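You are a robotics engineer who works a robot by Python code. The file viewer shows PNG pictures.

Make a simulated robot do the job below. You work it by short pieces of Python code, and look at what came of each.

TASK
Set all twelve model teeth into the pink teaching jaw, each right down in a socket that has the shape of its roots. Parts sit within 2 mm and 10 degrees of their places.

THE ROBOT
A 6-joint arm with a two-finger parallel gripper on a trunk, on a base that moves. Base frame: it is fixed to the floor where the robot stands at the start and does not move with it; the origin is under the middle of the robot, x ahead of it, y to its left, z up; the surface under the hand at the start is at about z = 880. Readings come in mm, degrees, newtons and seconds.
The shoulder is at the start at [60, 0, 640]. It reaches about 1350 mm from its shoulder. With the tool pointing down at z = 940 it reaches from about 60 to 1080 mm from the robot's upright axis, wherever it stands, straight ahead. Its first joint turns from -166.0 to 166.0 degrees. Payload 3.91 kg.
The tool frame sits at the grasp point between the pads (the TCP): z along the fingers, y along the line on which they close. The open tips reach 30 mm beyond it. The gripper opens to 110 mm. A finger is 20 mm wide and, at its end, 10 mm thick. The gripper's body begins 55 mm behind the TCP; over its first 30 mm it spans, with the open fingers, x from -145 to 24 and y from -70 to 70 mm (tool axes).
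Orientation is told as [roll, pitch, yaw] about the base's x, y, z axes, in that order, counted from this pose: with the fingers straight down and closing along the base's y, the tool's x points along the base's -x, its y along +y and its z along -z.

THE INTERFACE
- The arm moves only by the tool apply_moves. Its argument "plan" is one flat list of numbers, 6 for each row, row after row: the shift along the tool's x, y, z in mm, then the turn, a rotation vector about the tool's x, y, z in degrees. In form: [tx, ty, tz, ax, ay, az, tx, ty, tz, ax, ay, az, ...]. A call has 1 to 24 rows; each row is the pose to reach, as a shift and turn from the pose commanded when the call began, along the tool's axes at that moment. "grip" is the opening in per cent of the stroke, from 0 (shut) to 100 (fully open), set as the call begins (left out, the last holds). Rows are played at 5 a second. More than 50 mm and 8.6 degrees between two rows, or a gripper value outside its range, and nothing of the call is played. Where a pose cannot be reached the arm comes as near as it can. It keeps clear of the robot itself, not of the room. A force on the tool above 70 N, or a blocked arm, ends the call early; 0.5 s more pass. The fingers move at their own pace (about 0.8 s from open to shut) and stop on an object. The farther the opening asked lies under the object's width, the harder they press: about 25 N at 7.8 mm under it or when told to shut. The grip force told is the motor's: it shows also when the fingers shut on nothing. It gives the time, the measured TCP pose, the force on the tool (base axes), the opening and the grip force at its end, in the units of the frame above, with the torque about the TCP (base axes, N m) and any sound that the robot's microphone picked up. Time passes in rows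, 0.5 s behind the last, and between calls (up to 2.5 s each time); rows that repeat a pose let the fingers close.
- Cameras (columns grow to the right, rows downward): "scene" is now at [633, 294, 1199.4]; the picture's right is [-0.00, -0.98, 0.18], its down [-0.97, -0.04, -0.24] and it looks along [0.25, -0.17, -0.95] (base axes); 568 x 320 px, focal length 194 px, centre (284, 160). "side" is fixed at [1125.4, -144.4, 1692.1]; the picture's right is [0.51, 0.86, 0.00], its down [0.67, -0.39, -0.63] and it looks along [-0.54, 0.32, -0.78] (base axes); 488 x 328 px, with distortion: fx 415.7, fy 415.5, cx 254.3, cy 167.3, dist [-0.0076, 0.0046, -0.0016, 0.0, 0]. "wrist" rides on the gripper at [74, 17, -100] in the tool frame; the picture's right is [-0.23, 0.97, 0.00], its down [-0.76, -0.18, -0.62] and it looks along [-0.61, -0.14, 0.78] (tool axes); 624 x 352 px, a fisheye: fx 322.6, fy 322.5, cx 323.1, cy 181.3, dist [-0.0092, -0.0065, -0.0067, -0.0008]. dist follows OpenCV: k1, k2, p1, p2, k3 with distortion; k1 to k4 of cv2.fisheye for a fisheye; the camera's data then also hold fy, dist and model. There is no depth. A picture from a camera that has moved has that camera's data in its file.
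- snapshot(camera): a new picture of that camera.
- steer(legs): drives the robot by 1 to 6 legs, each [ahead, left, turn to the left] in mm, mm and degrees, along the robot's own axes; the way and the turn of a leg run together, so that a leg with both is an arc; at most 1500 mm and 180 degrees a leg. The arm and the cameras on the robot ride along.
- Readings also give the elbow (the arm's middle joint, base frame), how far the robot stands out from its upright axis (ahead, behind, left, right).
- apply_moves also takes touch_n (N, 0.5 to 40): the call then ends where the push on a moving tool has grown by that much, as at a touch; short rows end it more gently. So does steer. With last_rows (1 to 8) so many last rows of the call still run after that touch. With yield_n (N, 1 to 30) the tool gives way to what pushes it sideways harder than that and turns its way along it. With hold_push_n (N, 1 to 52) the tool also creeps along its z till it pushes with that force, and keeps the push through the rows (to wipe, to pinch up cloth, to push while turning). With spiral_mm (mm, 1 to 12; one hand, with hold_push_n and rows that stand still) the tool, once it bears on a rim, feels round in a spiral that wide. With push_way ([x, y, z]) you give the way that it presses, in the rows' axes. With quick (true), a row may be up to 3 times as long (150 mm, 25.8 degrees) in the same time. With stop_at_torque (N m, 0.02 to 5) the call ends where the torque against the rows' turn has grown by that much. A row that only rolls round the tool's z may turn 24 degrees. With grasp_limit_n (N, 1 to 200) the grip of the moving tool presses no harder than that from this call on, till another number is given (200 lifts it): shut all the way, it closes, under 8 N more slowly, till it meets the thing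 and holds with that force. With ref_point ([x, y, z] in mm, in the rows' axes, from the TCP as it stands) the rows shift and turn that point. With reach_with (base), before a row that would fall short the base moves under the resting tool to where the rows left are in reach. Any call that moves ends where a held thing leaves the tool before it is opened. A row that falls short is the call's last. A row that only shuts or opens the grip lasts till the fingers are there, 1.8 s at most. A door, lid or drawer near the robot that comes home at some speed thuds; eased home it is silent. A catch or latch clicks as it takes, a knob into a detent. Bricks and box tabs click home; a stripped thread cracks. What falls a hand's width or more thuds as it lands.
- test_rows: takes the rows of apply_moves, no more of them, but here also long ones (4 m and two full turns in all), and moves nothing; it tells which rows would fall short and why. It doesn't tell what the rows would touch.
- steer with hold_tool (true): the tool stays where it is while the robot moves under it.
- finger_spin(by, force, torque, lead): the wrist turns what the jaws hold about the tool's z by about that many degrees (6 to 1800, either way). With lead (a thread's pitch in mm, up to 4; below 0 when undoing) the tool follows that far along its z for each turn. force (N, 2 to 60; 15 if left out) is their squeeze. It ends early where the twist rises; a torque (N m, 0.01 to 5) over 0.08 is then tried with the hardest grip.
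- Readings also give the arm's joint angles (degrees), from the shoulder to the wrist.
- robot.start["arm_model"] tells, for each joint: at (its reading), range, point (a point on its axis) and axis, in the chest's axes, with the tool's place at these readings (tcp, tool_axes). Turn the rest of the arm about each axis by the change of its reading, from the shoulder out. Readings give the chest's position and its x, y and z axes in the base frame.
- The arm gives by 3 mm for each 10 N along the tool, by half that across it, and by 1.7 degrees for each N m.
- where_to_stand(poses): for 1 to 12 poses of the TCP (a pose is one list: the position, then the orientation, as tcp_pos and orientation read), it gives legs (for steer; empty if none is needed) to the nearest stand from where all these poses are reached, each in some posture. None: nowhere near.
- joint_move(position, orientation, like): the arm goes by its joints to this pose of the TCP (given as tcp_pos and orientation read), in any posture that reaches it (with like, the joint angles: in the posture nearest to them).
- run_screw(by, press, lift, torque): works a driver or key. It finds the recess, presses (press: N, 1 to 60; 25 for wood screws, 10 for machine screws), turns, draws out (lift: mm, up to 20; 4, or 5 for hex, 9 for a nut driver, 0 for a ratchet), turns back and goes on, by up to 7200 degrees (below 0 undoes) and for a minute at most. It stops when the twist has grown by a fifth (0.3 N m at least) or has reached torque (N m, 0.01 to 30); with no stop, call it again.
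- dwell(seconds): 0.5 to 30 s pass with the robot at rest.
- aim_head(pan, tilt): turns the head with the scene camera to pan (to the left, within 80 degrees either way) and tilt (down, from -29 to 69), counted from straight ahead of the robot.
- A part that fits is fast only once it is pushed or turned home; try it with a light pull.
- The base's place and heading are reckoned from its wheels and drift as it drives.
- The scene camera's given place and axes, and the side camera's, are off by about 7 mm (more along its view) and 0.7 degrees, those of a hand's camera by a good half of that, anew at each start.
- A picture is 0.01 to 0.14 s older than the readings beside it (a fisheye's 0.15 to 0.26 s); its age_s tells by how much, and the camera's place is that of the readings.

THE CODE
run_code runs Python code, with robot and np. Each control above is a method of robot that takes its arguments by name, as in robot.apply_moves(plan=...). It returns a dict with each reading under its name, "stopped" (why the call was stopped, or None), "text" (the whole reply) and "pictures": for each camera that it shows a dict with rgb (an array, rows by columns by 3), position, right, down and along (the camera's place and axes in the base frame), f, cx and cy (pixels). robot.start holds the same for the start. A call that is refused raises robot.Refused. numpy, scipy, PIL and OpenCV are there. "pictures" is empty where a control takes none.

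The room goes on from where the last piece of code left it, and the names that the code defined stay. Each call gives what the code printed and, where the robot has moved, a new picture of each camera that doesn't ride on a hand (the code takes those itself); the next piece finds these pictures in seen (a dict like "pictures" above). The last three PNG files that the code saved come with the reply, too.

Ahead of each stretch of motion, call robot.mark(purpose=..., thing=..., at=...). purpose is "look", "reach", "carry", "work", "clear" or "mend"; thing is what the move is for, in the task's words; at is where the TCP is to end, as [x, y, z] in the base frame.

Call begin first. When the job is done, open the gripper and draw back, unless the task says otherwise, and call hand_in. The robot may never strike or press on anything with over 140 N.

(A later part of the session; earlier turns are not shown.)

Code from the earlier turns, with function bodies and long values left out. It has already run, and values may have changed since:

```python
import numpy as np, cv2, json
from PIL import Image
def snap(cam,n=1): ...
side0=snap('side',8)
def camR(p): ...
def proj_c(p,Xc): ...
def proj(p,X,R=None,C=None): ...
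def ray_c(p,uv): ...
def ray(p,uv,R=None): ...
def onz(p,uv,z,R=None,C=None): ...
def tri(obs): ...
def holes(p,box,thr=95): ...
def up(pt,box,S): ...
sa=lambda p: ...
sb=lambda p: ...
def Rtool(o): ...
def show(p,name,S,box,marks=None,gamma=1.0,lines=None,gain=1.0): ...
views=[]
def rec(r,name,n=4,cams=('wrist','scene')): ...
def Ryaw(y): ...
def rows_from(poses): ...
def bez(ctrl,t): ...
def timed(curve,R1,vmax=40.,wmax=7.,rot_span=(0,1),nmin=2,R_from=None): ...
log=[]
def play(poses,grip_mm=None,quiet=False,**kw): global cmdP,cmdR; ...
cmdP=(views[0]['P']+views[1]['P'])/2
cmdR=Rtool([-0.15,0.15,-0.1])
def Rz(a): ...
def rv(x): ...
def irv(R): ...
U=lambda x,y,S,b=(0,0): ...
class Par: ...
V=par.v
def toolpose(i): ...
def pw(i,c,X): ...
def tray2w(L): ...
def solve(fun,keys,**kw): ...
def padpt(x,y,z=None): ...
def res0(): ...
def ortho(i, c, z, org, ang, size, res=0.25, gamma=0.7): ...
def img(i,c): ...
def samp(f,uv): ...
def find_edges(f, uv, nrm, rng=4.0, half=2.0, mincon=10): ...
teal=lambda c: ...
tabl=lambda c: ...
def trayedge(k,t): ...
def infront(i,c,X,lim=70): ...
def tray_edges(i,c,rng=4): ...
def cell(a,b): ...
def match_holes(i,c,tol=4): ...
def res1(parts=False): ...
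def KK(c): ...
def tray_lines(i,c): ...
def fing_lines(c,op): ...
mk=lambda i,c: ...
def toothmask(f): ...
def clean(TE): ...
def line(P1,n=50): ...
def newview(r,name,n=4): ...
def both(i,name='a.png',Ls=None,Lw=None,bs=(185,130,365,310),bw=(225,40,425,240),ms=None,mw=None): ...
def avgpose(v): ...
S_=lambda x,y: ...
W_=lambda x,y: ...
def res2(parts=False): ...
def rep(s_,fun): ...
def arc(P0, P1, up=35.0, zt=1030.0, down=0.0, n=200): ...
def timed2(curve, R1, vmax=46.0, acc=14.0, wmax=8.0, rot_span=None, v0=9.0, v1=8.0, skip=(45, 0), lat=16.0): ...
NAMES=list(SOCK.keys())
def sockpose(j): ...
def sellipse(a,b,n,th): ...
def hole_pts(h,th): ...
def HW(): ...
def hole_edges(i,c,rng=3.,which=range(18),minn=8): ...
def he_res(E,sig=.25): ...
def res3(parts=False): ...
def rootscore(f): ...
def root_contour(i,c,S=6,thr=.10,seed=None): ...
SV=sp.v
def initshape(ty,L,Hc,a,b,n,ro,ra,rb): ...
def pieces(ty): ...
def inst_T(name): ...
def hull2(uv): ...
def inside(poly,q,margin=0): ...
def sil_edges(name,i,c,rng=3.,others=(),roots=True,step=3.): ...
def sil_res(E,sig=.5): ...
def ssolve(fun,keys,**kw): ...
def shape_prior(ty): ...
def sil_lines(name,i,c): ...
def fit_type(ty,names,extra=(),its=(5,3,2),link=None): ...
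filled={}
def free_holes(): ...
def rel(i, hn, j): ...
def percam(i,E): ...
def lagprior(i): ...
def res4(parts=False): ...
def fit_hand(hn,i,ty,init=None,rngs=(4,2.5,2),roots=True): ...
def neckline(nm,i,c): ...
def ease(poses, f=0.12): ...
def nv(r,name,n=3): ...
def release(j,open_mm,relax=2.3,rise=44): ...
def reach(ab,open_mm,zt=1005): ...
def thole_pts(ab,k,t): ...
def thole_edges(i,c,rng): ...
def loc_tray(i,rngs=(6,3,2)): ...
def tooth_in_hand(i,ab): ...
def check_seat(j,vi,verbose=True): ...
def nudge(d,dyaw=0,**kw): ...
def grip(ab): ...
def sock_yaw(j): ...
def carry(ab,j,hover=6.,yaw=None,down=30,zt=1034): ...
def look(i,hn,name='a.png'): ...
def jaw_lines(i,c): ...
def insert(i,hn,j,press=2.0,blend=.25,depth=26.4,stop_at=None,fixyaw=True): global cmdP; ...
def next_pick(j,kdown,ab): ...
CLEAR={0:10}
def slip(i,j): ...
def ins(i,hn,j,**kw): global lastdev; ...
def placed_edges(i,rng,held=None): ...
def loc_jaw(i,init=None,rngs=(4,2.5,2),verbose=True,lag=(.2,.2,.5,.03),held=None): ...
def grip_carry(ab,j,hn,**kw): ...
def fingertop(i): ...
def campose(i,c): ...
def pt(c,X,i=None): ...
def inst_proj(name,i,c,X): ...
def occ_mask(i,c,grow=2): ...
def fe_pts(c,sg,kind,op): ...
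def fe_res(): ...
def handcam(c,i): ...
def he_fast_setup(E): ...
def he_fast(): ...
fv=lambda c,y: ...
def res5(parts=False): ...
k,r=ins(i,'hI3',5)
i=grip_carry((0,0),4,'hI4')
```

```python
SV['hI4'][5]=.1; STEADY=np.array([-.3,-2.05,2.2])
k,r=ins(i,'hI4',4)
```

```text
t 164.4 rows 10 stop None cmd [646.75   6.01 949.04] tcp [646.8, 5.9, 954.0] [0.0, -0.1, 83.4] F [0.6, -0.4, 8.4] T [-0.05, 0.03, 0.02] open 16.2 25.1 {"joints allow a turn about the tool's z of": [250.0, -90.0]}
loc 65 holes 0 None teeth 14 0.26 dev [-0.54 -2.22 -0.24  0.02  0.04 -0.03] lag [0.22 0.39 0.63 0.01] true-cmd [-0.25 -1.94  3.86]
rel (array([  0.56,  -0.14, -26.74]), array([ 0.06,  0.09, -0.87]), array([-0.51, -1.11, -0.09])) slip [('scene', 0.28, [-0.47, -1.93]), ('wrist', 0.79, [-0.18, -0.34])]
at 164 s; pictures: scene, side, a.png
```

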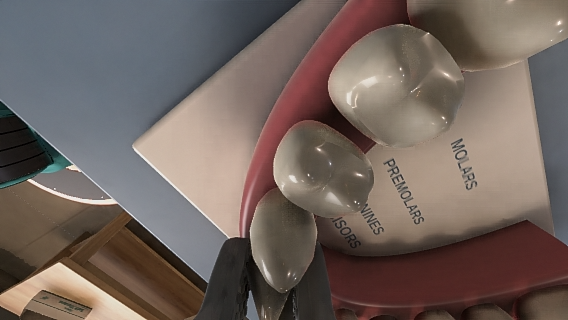

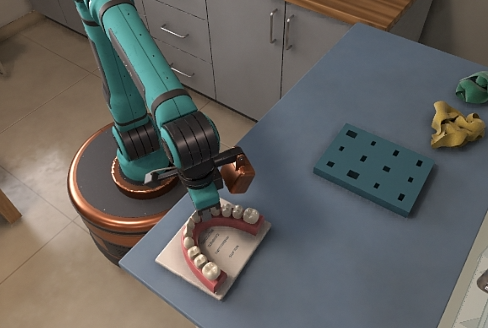

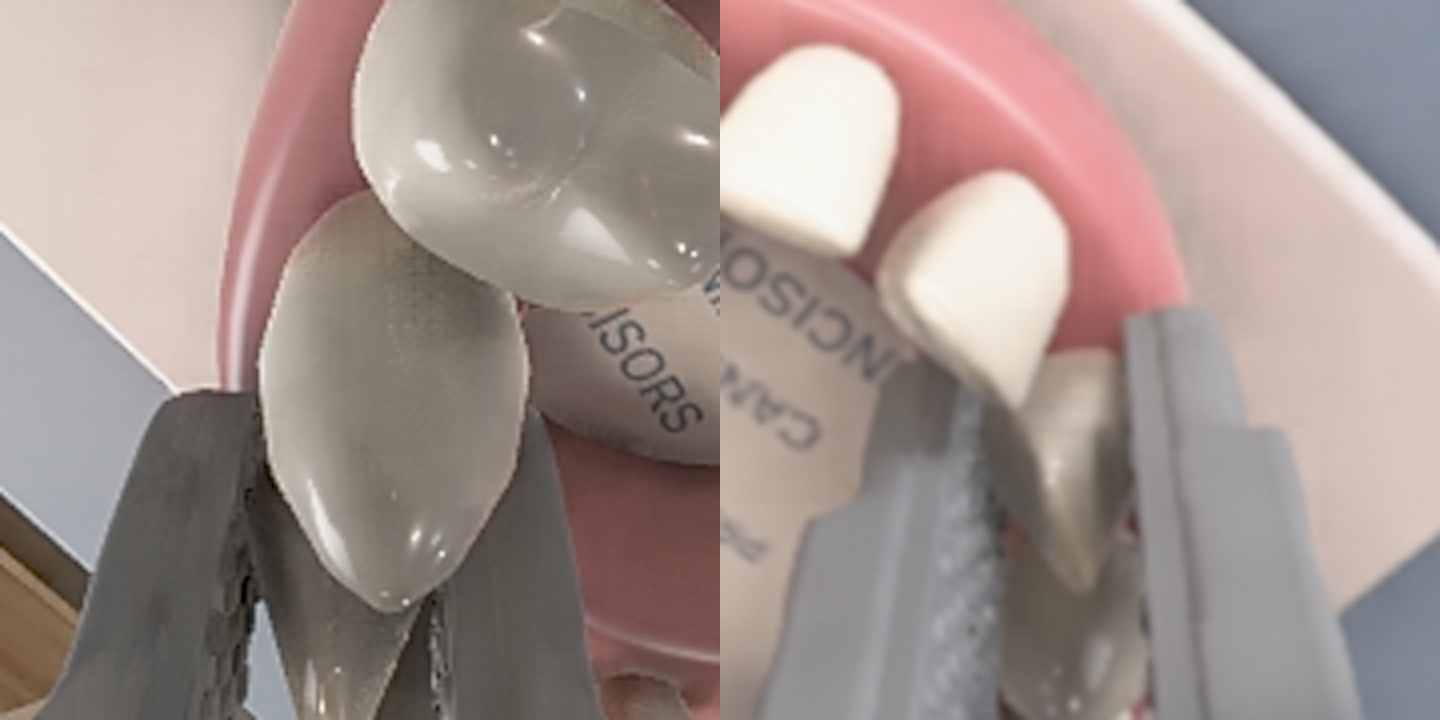

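```python
filled[4]='I'
ic=release(4,34); CLEAR[4]=ic
loc_jaw(ic,V['v%d'%k]); check_seat(4,[ic])
show(views[ic]['scene'],'a.png',3.4,(140,0,568,320),None,.75);show(views[ic]['wrist'],'b.png',3.4,(30,0,450,280),None,.9);
```

```text
t 166.5 rows 7 stop None cmd [646.75   6.01 993.04] tcp [646.8, 6.0, 993.9] [0.1, -0.1, 83.4] F [-0.6, -0.3, -0.6] T [-0.01, 0.0, 0.0] open 34.4 0.1 {"joints allow a turn about the tool's z of": [250.0, -90.0]}
loc 66 holes 0 None teeth 21 0.2 dev [-0.22 -2.1  -0.32 -0.07  0.    0.02] lag [0.16 0.86 0.4  0.  ] true-cmd [-0.29 -1.68  0.63]
seat sI2L [  0.21   0.38 -24.75   0.03  -0.75  -0.79] 45 0.18
at 166 s; pictures: scene, side, a.png, b.png
```

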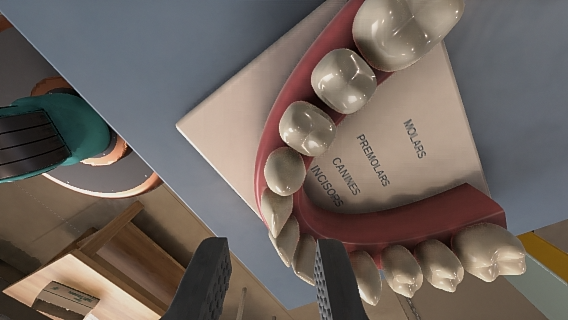

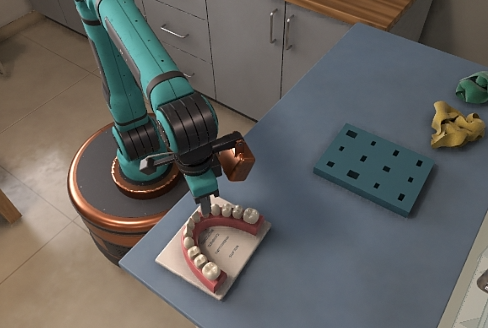

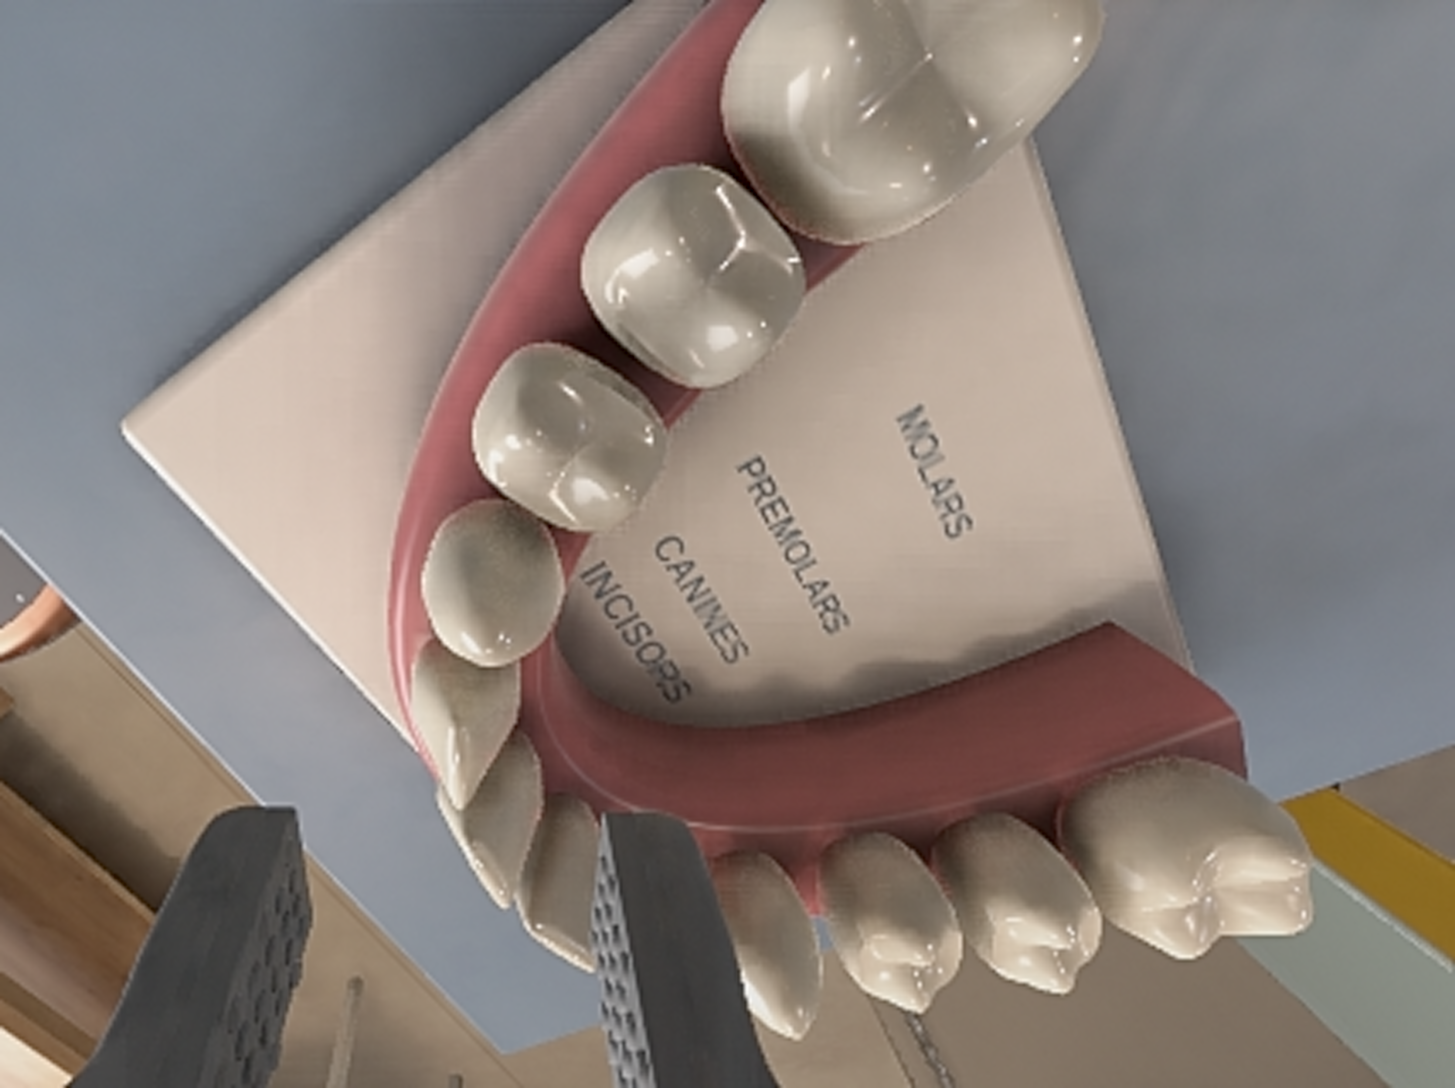

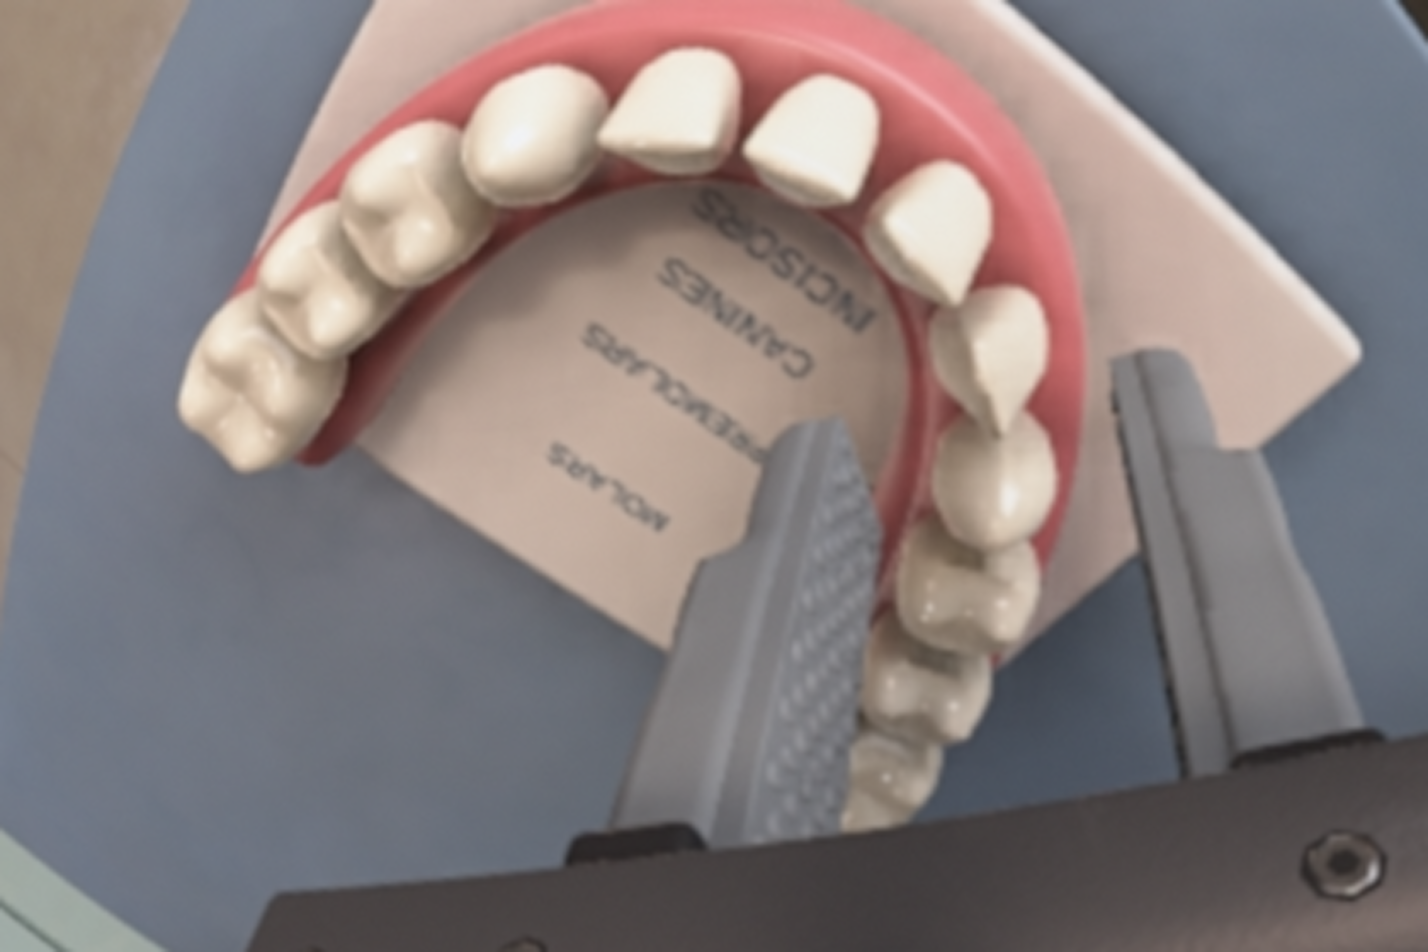

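```python
def seat2(j,vi,verbose=True):
    nm='s'+NAMES[j]; SV[nm]=np.array([0,0,-26.2,0,0,0.])
    for rng in (4,2.5,2):
        E=[]
        for i in vi:
            for c in ('scene','wrist'):
                C=campose(i,c)[1]; d=lambda k:np.linalg.norm((sockpose(k)[0]-C)[:2])
                oth=['s'+NAMES[k] for k in (j-2,j-1,j+1,j+2) if 0<=k<12 and d(k)<d(j)+3 and infront(i,c,sockpose(k)[0][None]+[[0,0,0],[0,0,30]],78).all()]
                E+=sil_edges(nm,i,c,rng,others=oth,roots=False,step=1.5)
        s_=ssolve(lambda:np.concatenate([sil_res(E,.8),(SV[nm]-[0,0,-26.2,0,0,0])/[1,1,8,4,4,8]]),[nm],loss='soft_l1',f_scale=.7)
    sd=np.sqrt(np.diag(np.linalg.inv(s_.jac.T@s_.jac)))
    if verbose: print(nm,SV[nm],'sd z',sd[2].round(2),len(sil_res(E)),np.median(np.abs(sil_res(E,1))).round(2))
seat2(4,[ic]); keep=SV['sI2L'].copy()
SV['sI2L']=np.array([0,0,-26.15,0,0,0.])
L=lambda c:[sil_lines(n,ic,c)[0] for n in ('sI2L','sI1L','sCL')]
both(ic,'a.png',L('scene'),L('wrist'),bs=(235,150,335,270),bw=(270,40,375,165)); SV['sI2L']=keep
```

```text
sI2L [  0.05  -0.3  -25.07  -1.12  -0.46  -4.4 ] sd z 0.23 106 0.22
at 166 s; pictures: a.png
```

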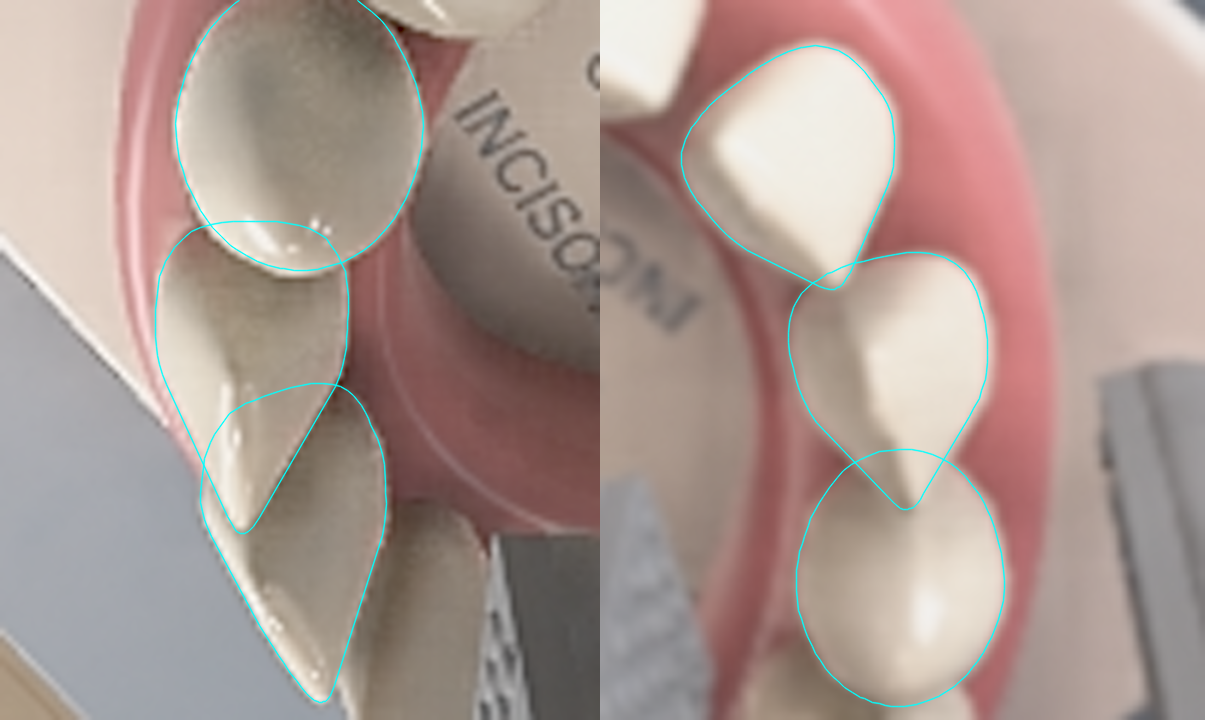

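```python
G_=np.array([600.,60.,1110.])
robot.mark(purpose='clear',thing='pink teaching jaw',at=G_.tolist())
r=play(ease(timed(bez([cmdP,cmdP+[0,0,80],G_],np.linspace(0,1,60)),cmdR,vmax=35)),grip_mm=110)
fi=nv(r,'end',6); sd=snap('side',8)
loc_jaw(fi,V['v%d'%ic]); loc_jaw(ic)
for j in range(12): seat2(j,[ic,fi]+([64] if j!=4 else []))
a=show(side0,None,5,(145,185,285,310)); b=show(sd,None,5,(145,185,285,310)); Image.fromarray(np.hstack([a,b])).save('a.png')
a=show(side0,None,1.5,(0,0,488,328)); b=show(sd,None,1.5,(0,0,488,328)); Image.fromarray(np.hstack([a,b])).save('b.png')
a=show(views[fi]['scene'],None,3,(280,60,568,300),None,.8); b=show(views[fi]['wrist'],None,3,(60,0,300,240),None,.9); Image.fromarray(np.hstack([a,b])).save('c.png')
print([l[2]['stopped'] for l in log if l[2]['stopped']], max(np.linalg.norm(l[2]['contact_force']) for l in log), set(k for l in log for k in l[2] if 'sound' in k or 'heard' in k))
```

```text
t 168.2 rows 7 stop None cmd [ 600.   60. 1110.] tcp [600.1, 59.8, 1112.7] [-0.2, -0.3, 83.5] F [0.2, 1.2, -0.1] T [0.04, -0.04, -0.01] open 109.5 0.0 {"joints allow a turn about the tool's z of": [250.0, -90.0]}
loc 67 holes 0 None teeth 20 0.2 dev [-0.05 -2.42 -0.97  0.    0.01  0.01] lag [ 0.25 -0.57  1.12 -0.  ] true-cmd [-0.16 -2.29  0.67]
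loc 66 holes 0 None teeth 23 0.2 dev [-0.23 -2.15 -0.26 -0.04  0.01  0.03] lag [0.19 0.86 0.32 0.  ] true-cmd [-0.3  -1.72  0.7 ]
sML [ -0.13  -0.09 -26.37  -0.73  -0.01   0.61] sd z 0.27 173 0.17
sP2L [ -0.03  -0.22 -26.27  -0.49   0.29  -0.44] sd z 0.16 263 0.16
sP1L [  0.    -0.03 -26.53   0.48  -0.22   0.55] sd z 0.12 286 0.18
sCL [  1.29   0.51 -26.52   1.39  -1.17  -3.62] sd z 0.12 254 0.22
sI2L [  0.35   0.19 -26.16  -0.01  -0.03  -0.32] sd z 0.24 176 0.21
sI1L [ -0.1    0.6  -26.02   0.46  -0.77   1.94] sd z 0.15 217 0.15
sI1R [  0.29   0.07 -26.39   0.16   0.13   0.11] sd z 0.23 172 0.23
sI2R [  0.16   0.03 -26.91  -0.81  -0.25  -3.01] sd z 0.35 177 0.19
sCR [  0.06  -0.46 -26.15  -0.22  -0.27  -9.16] sd z 0.16 202 0.23
sP1R [  0.5    0.77 -26.29   0.41   0.15  -1.26] sd z 0.1 274 0.18
sP2R [ -0.3    0.49 -26.4    0.64   0.98  -3.09] sd z 0.11 242 0.17
sMR [ -0.16   1.18 -26.35   1.24   0.03  -0.17] sd z 0.13 275 0.26
[] 8.430895563343197 set()
at 168 s; pictures: scene, side, a.png, b.png, c.png
```

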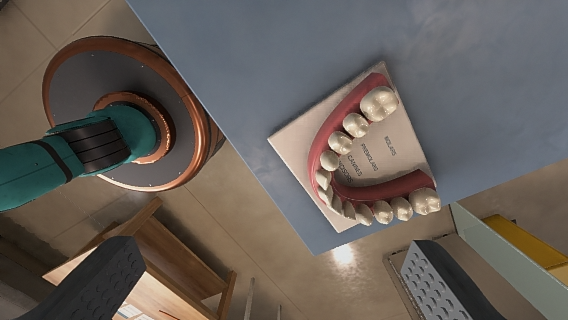

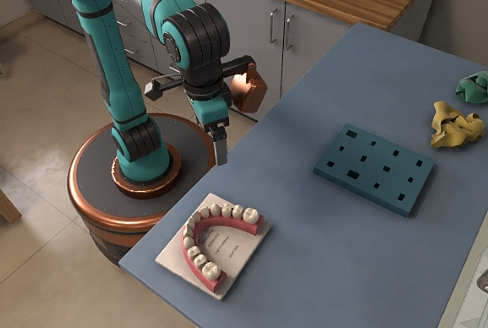

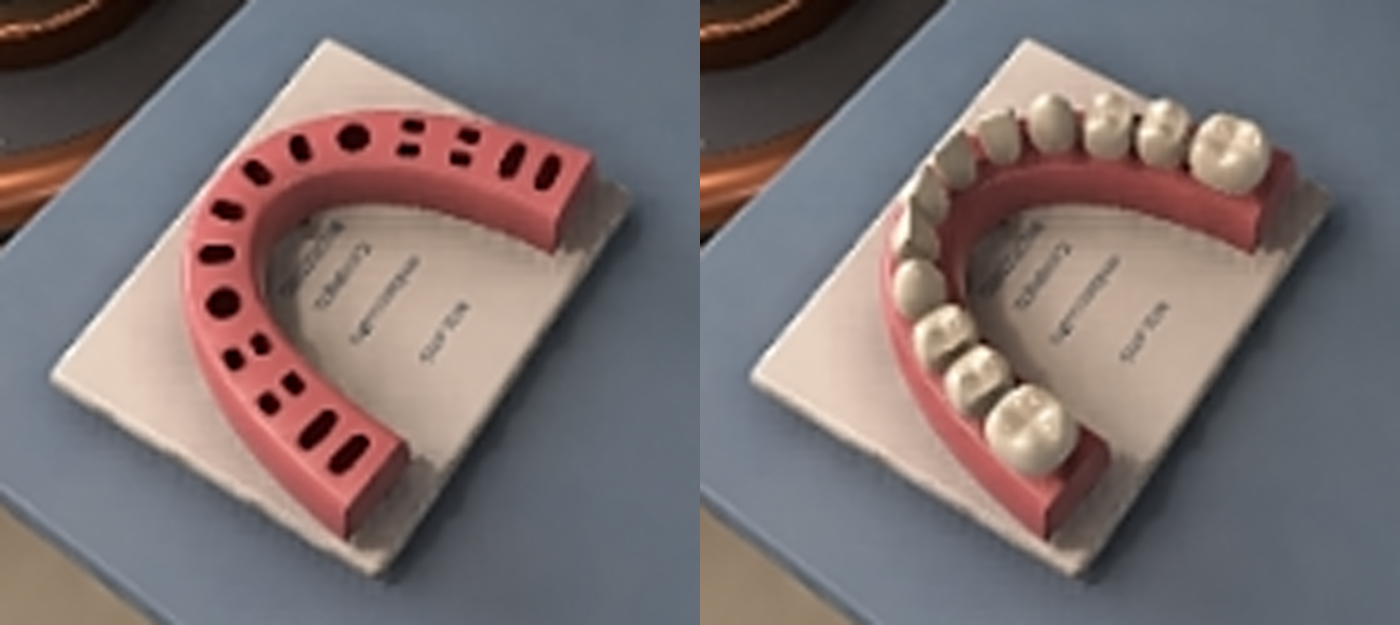

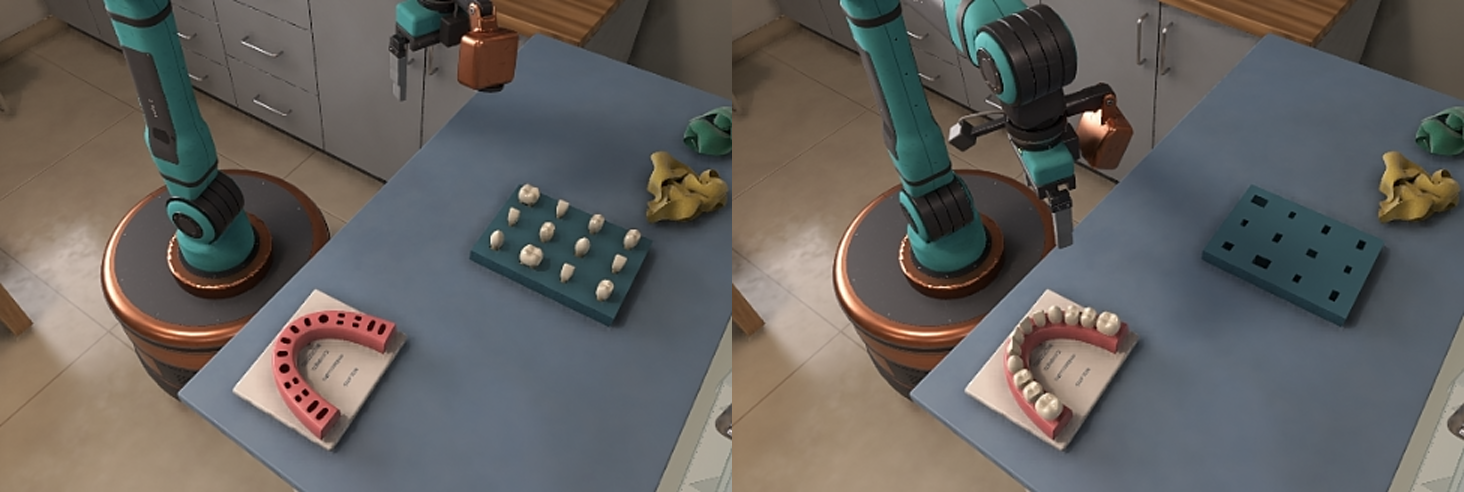

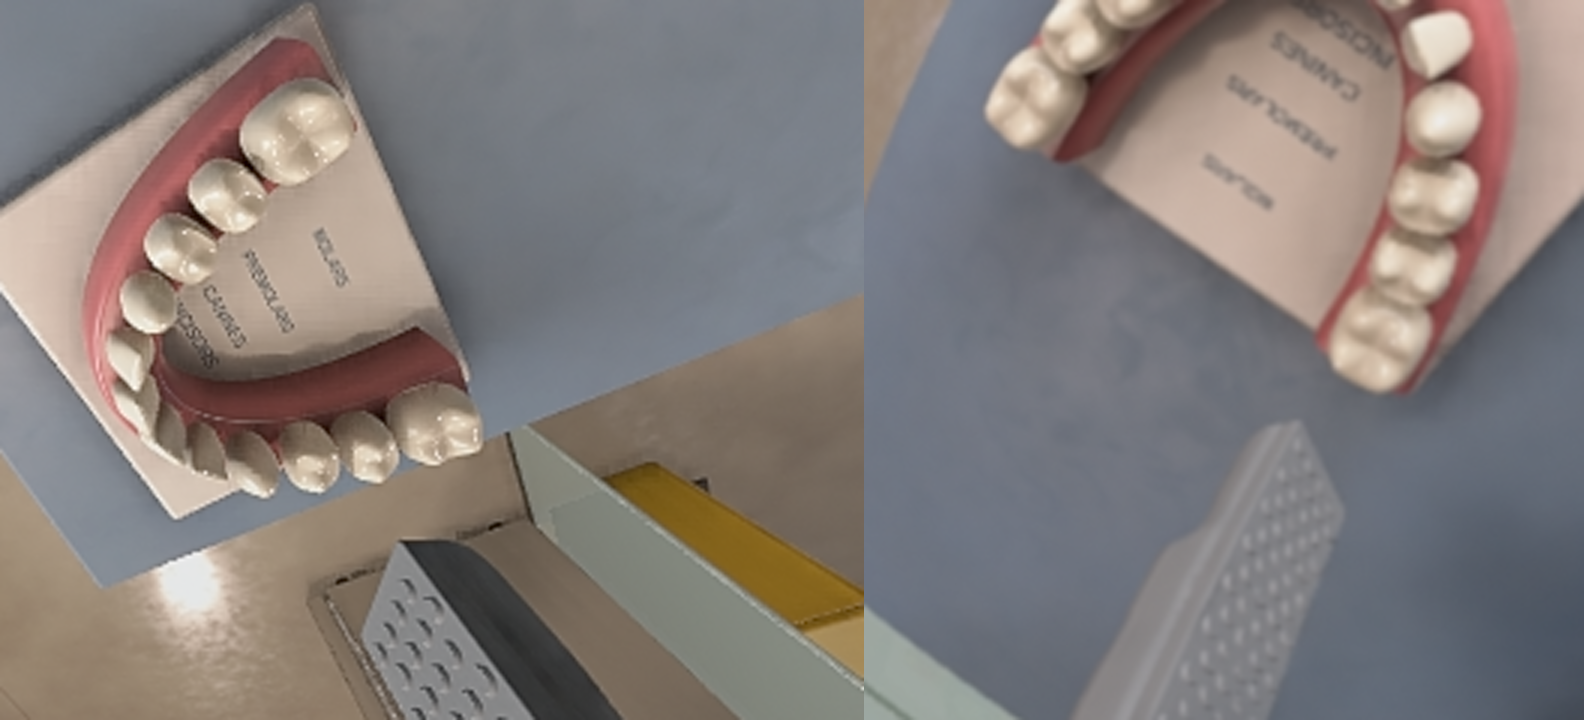

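Request:
hand_in()

```text
Handed in.
```

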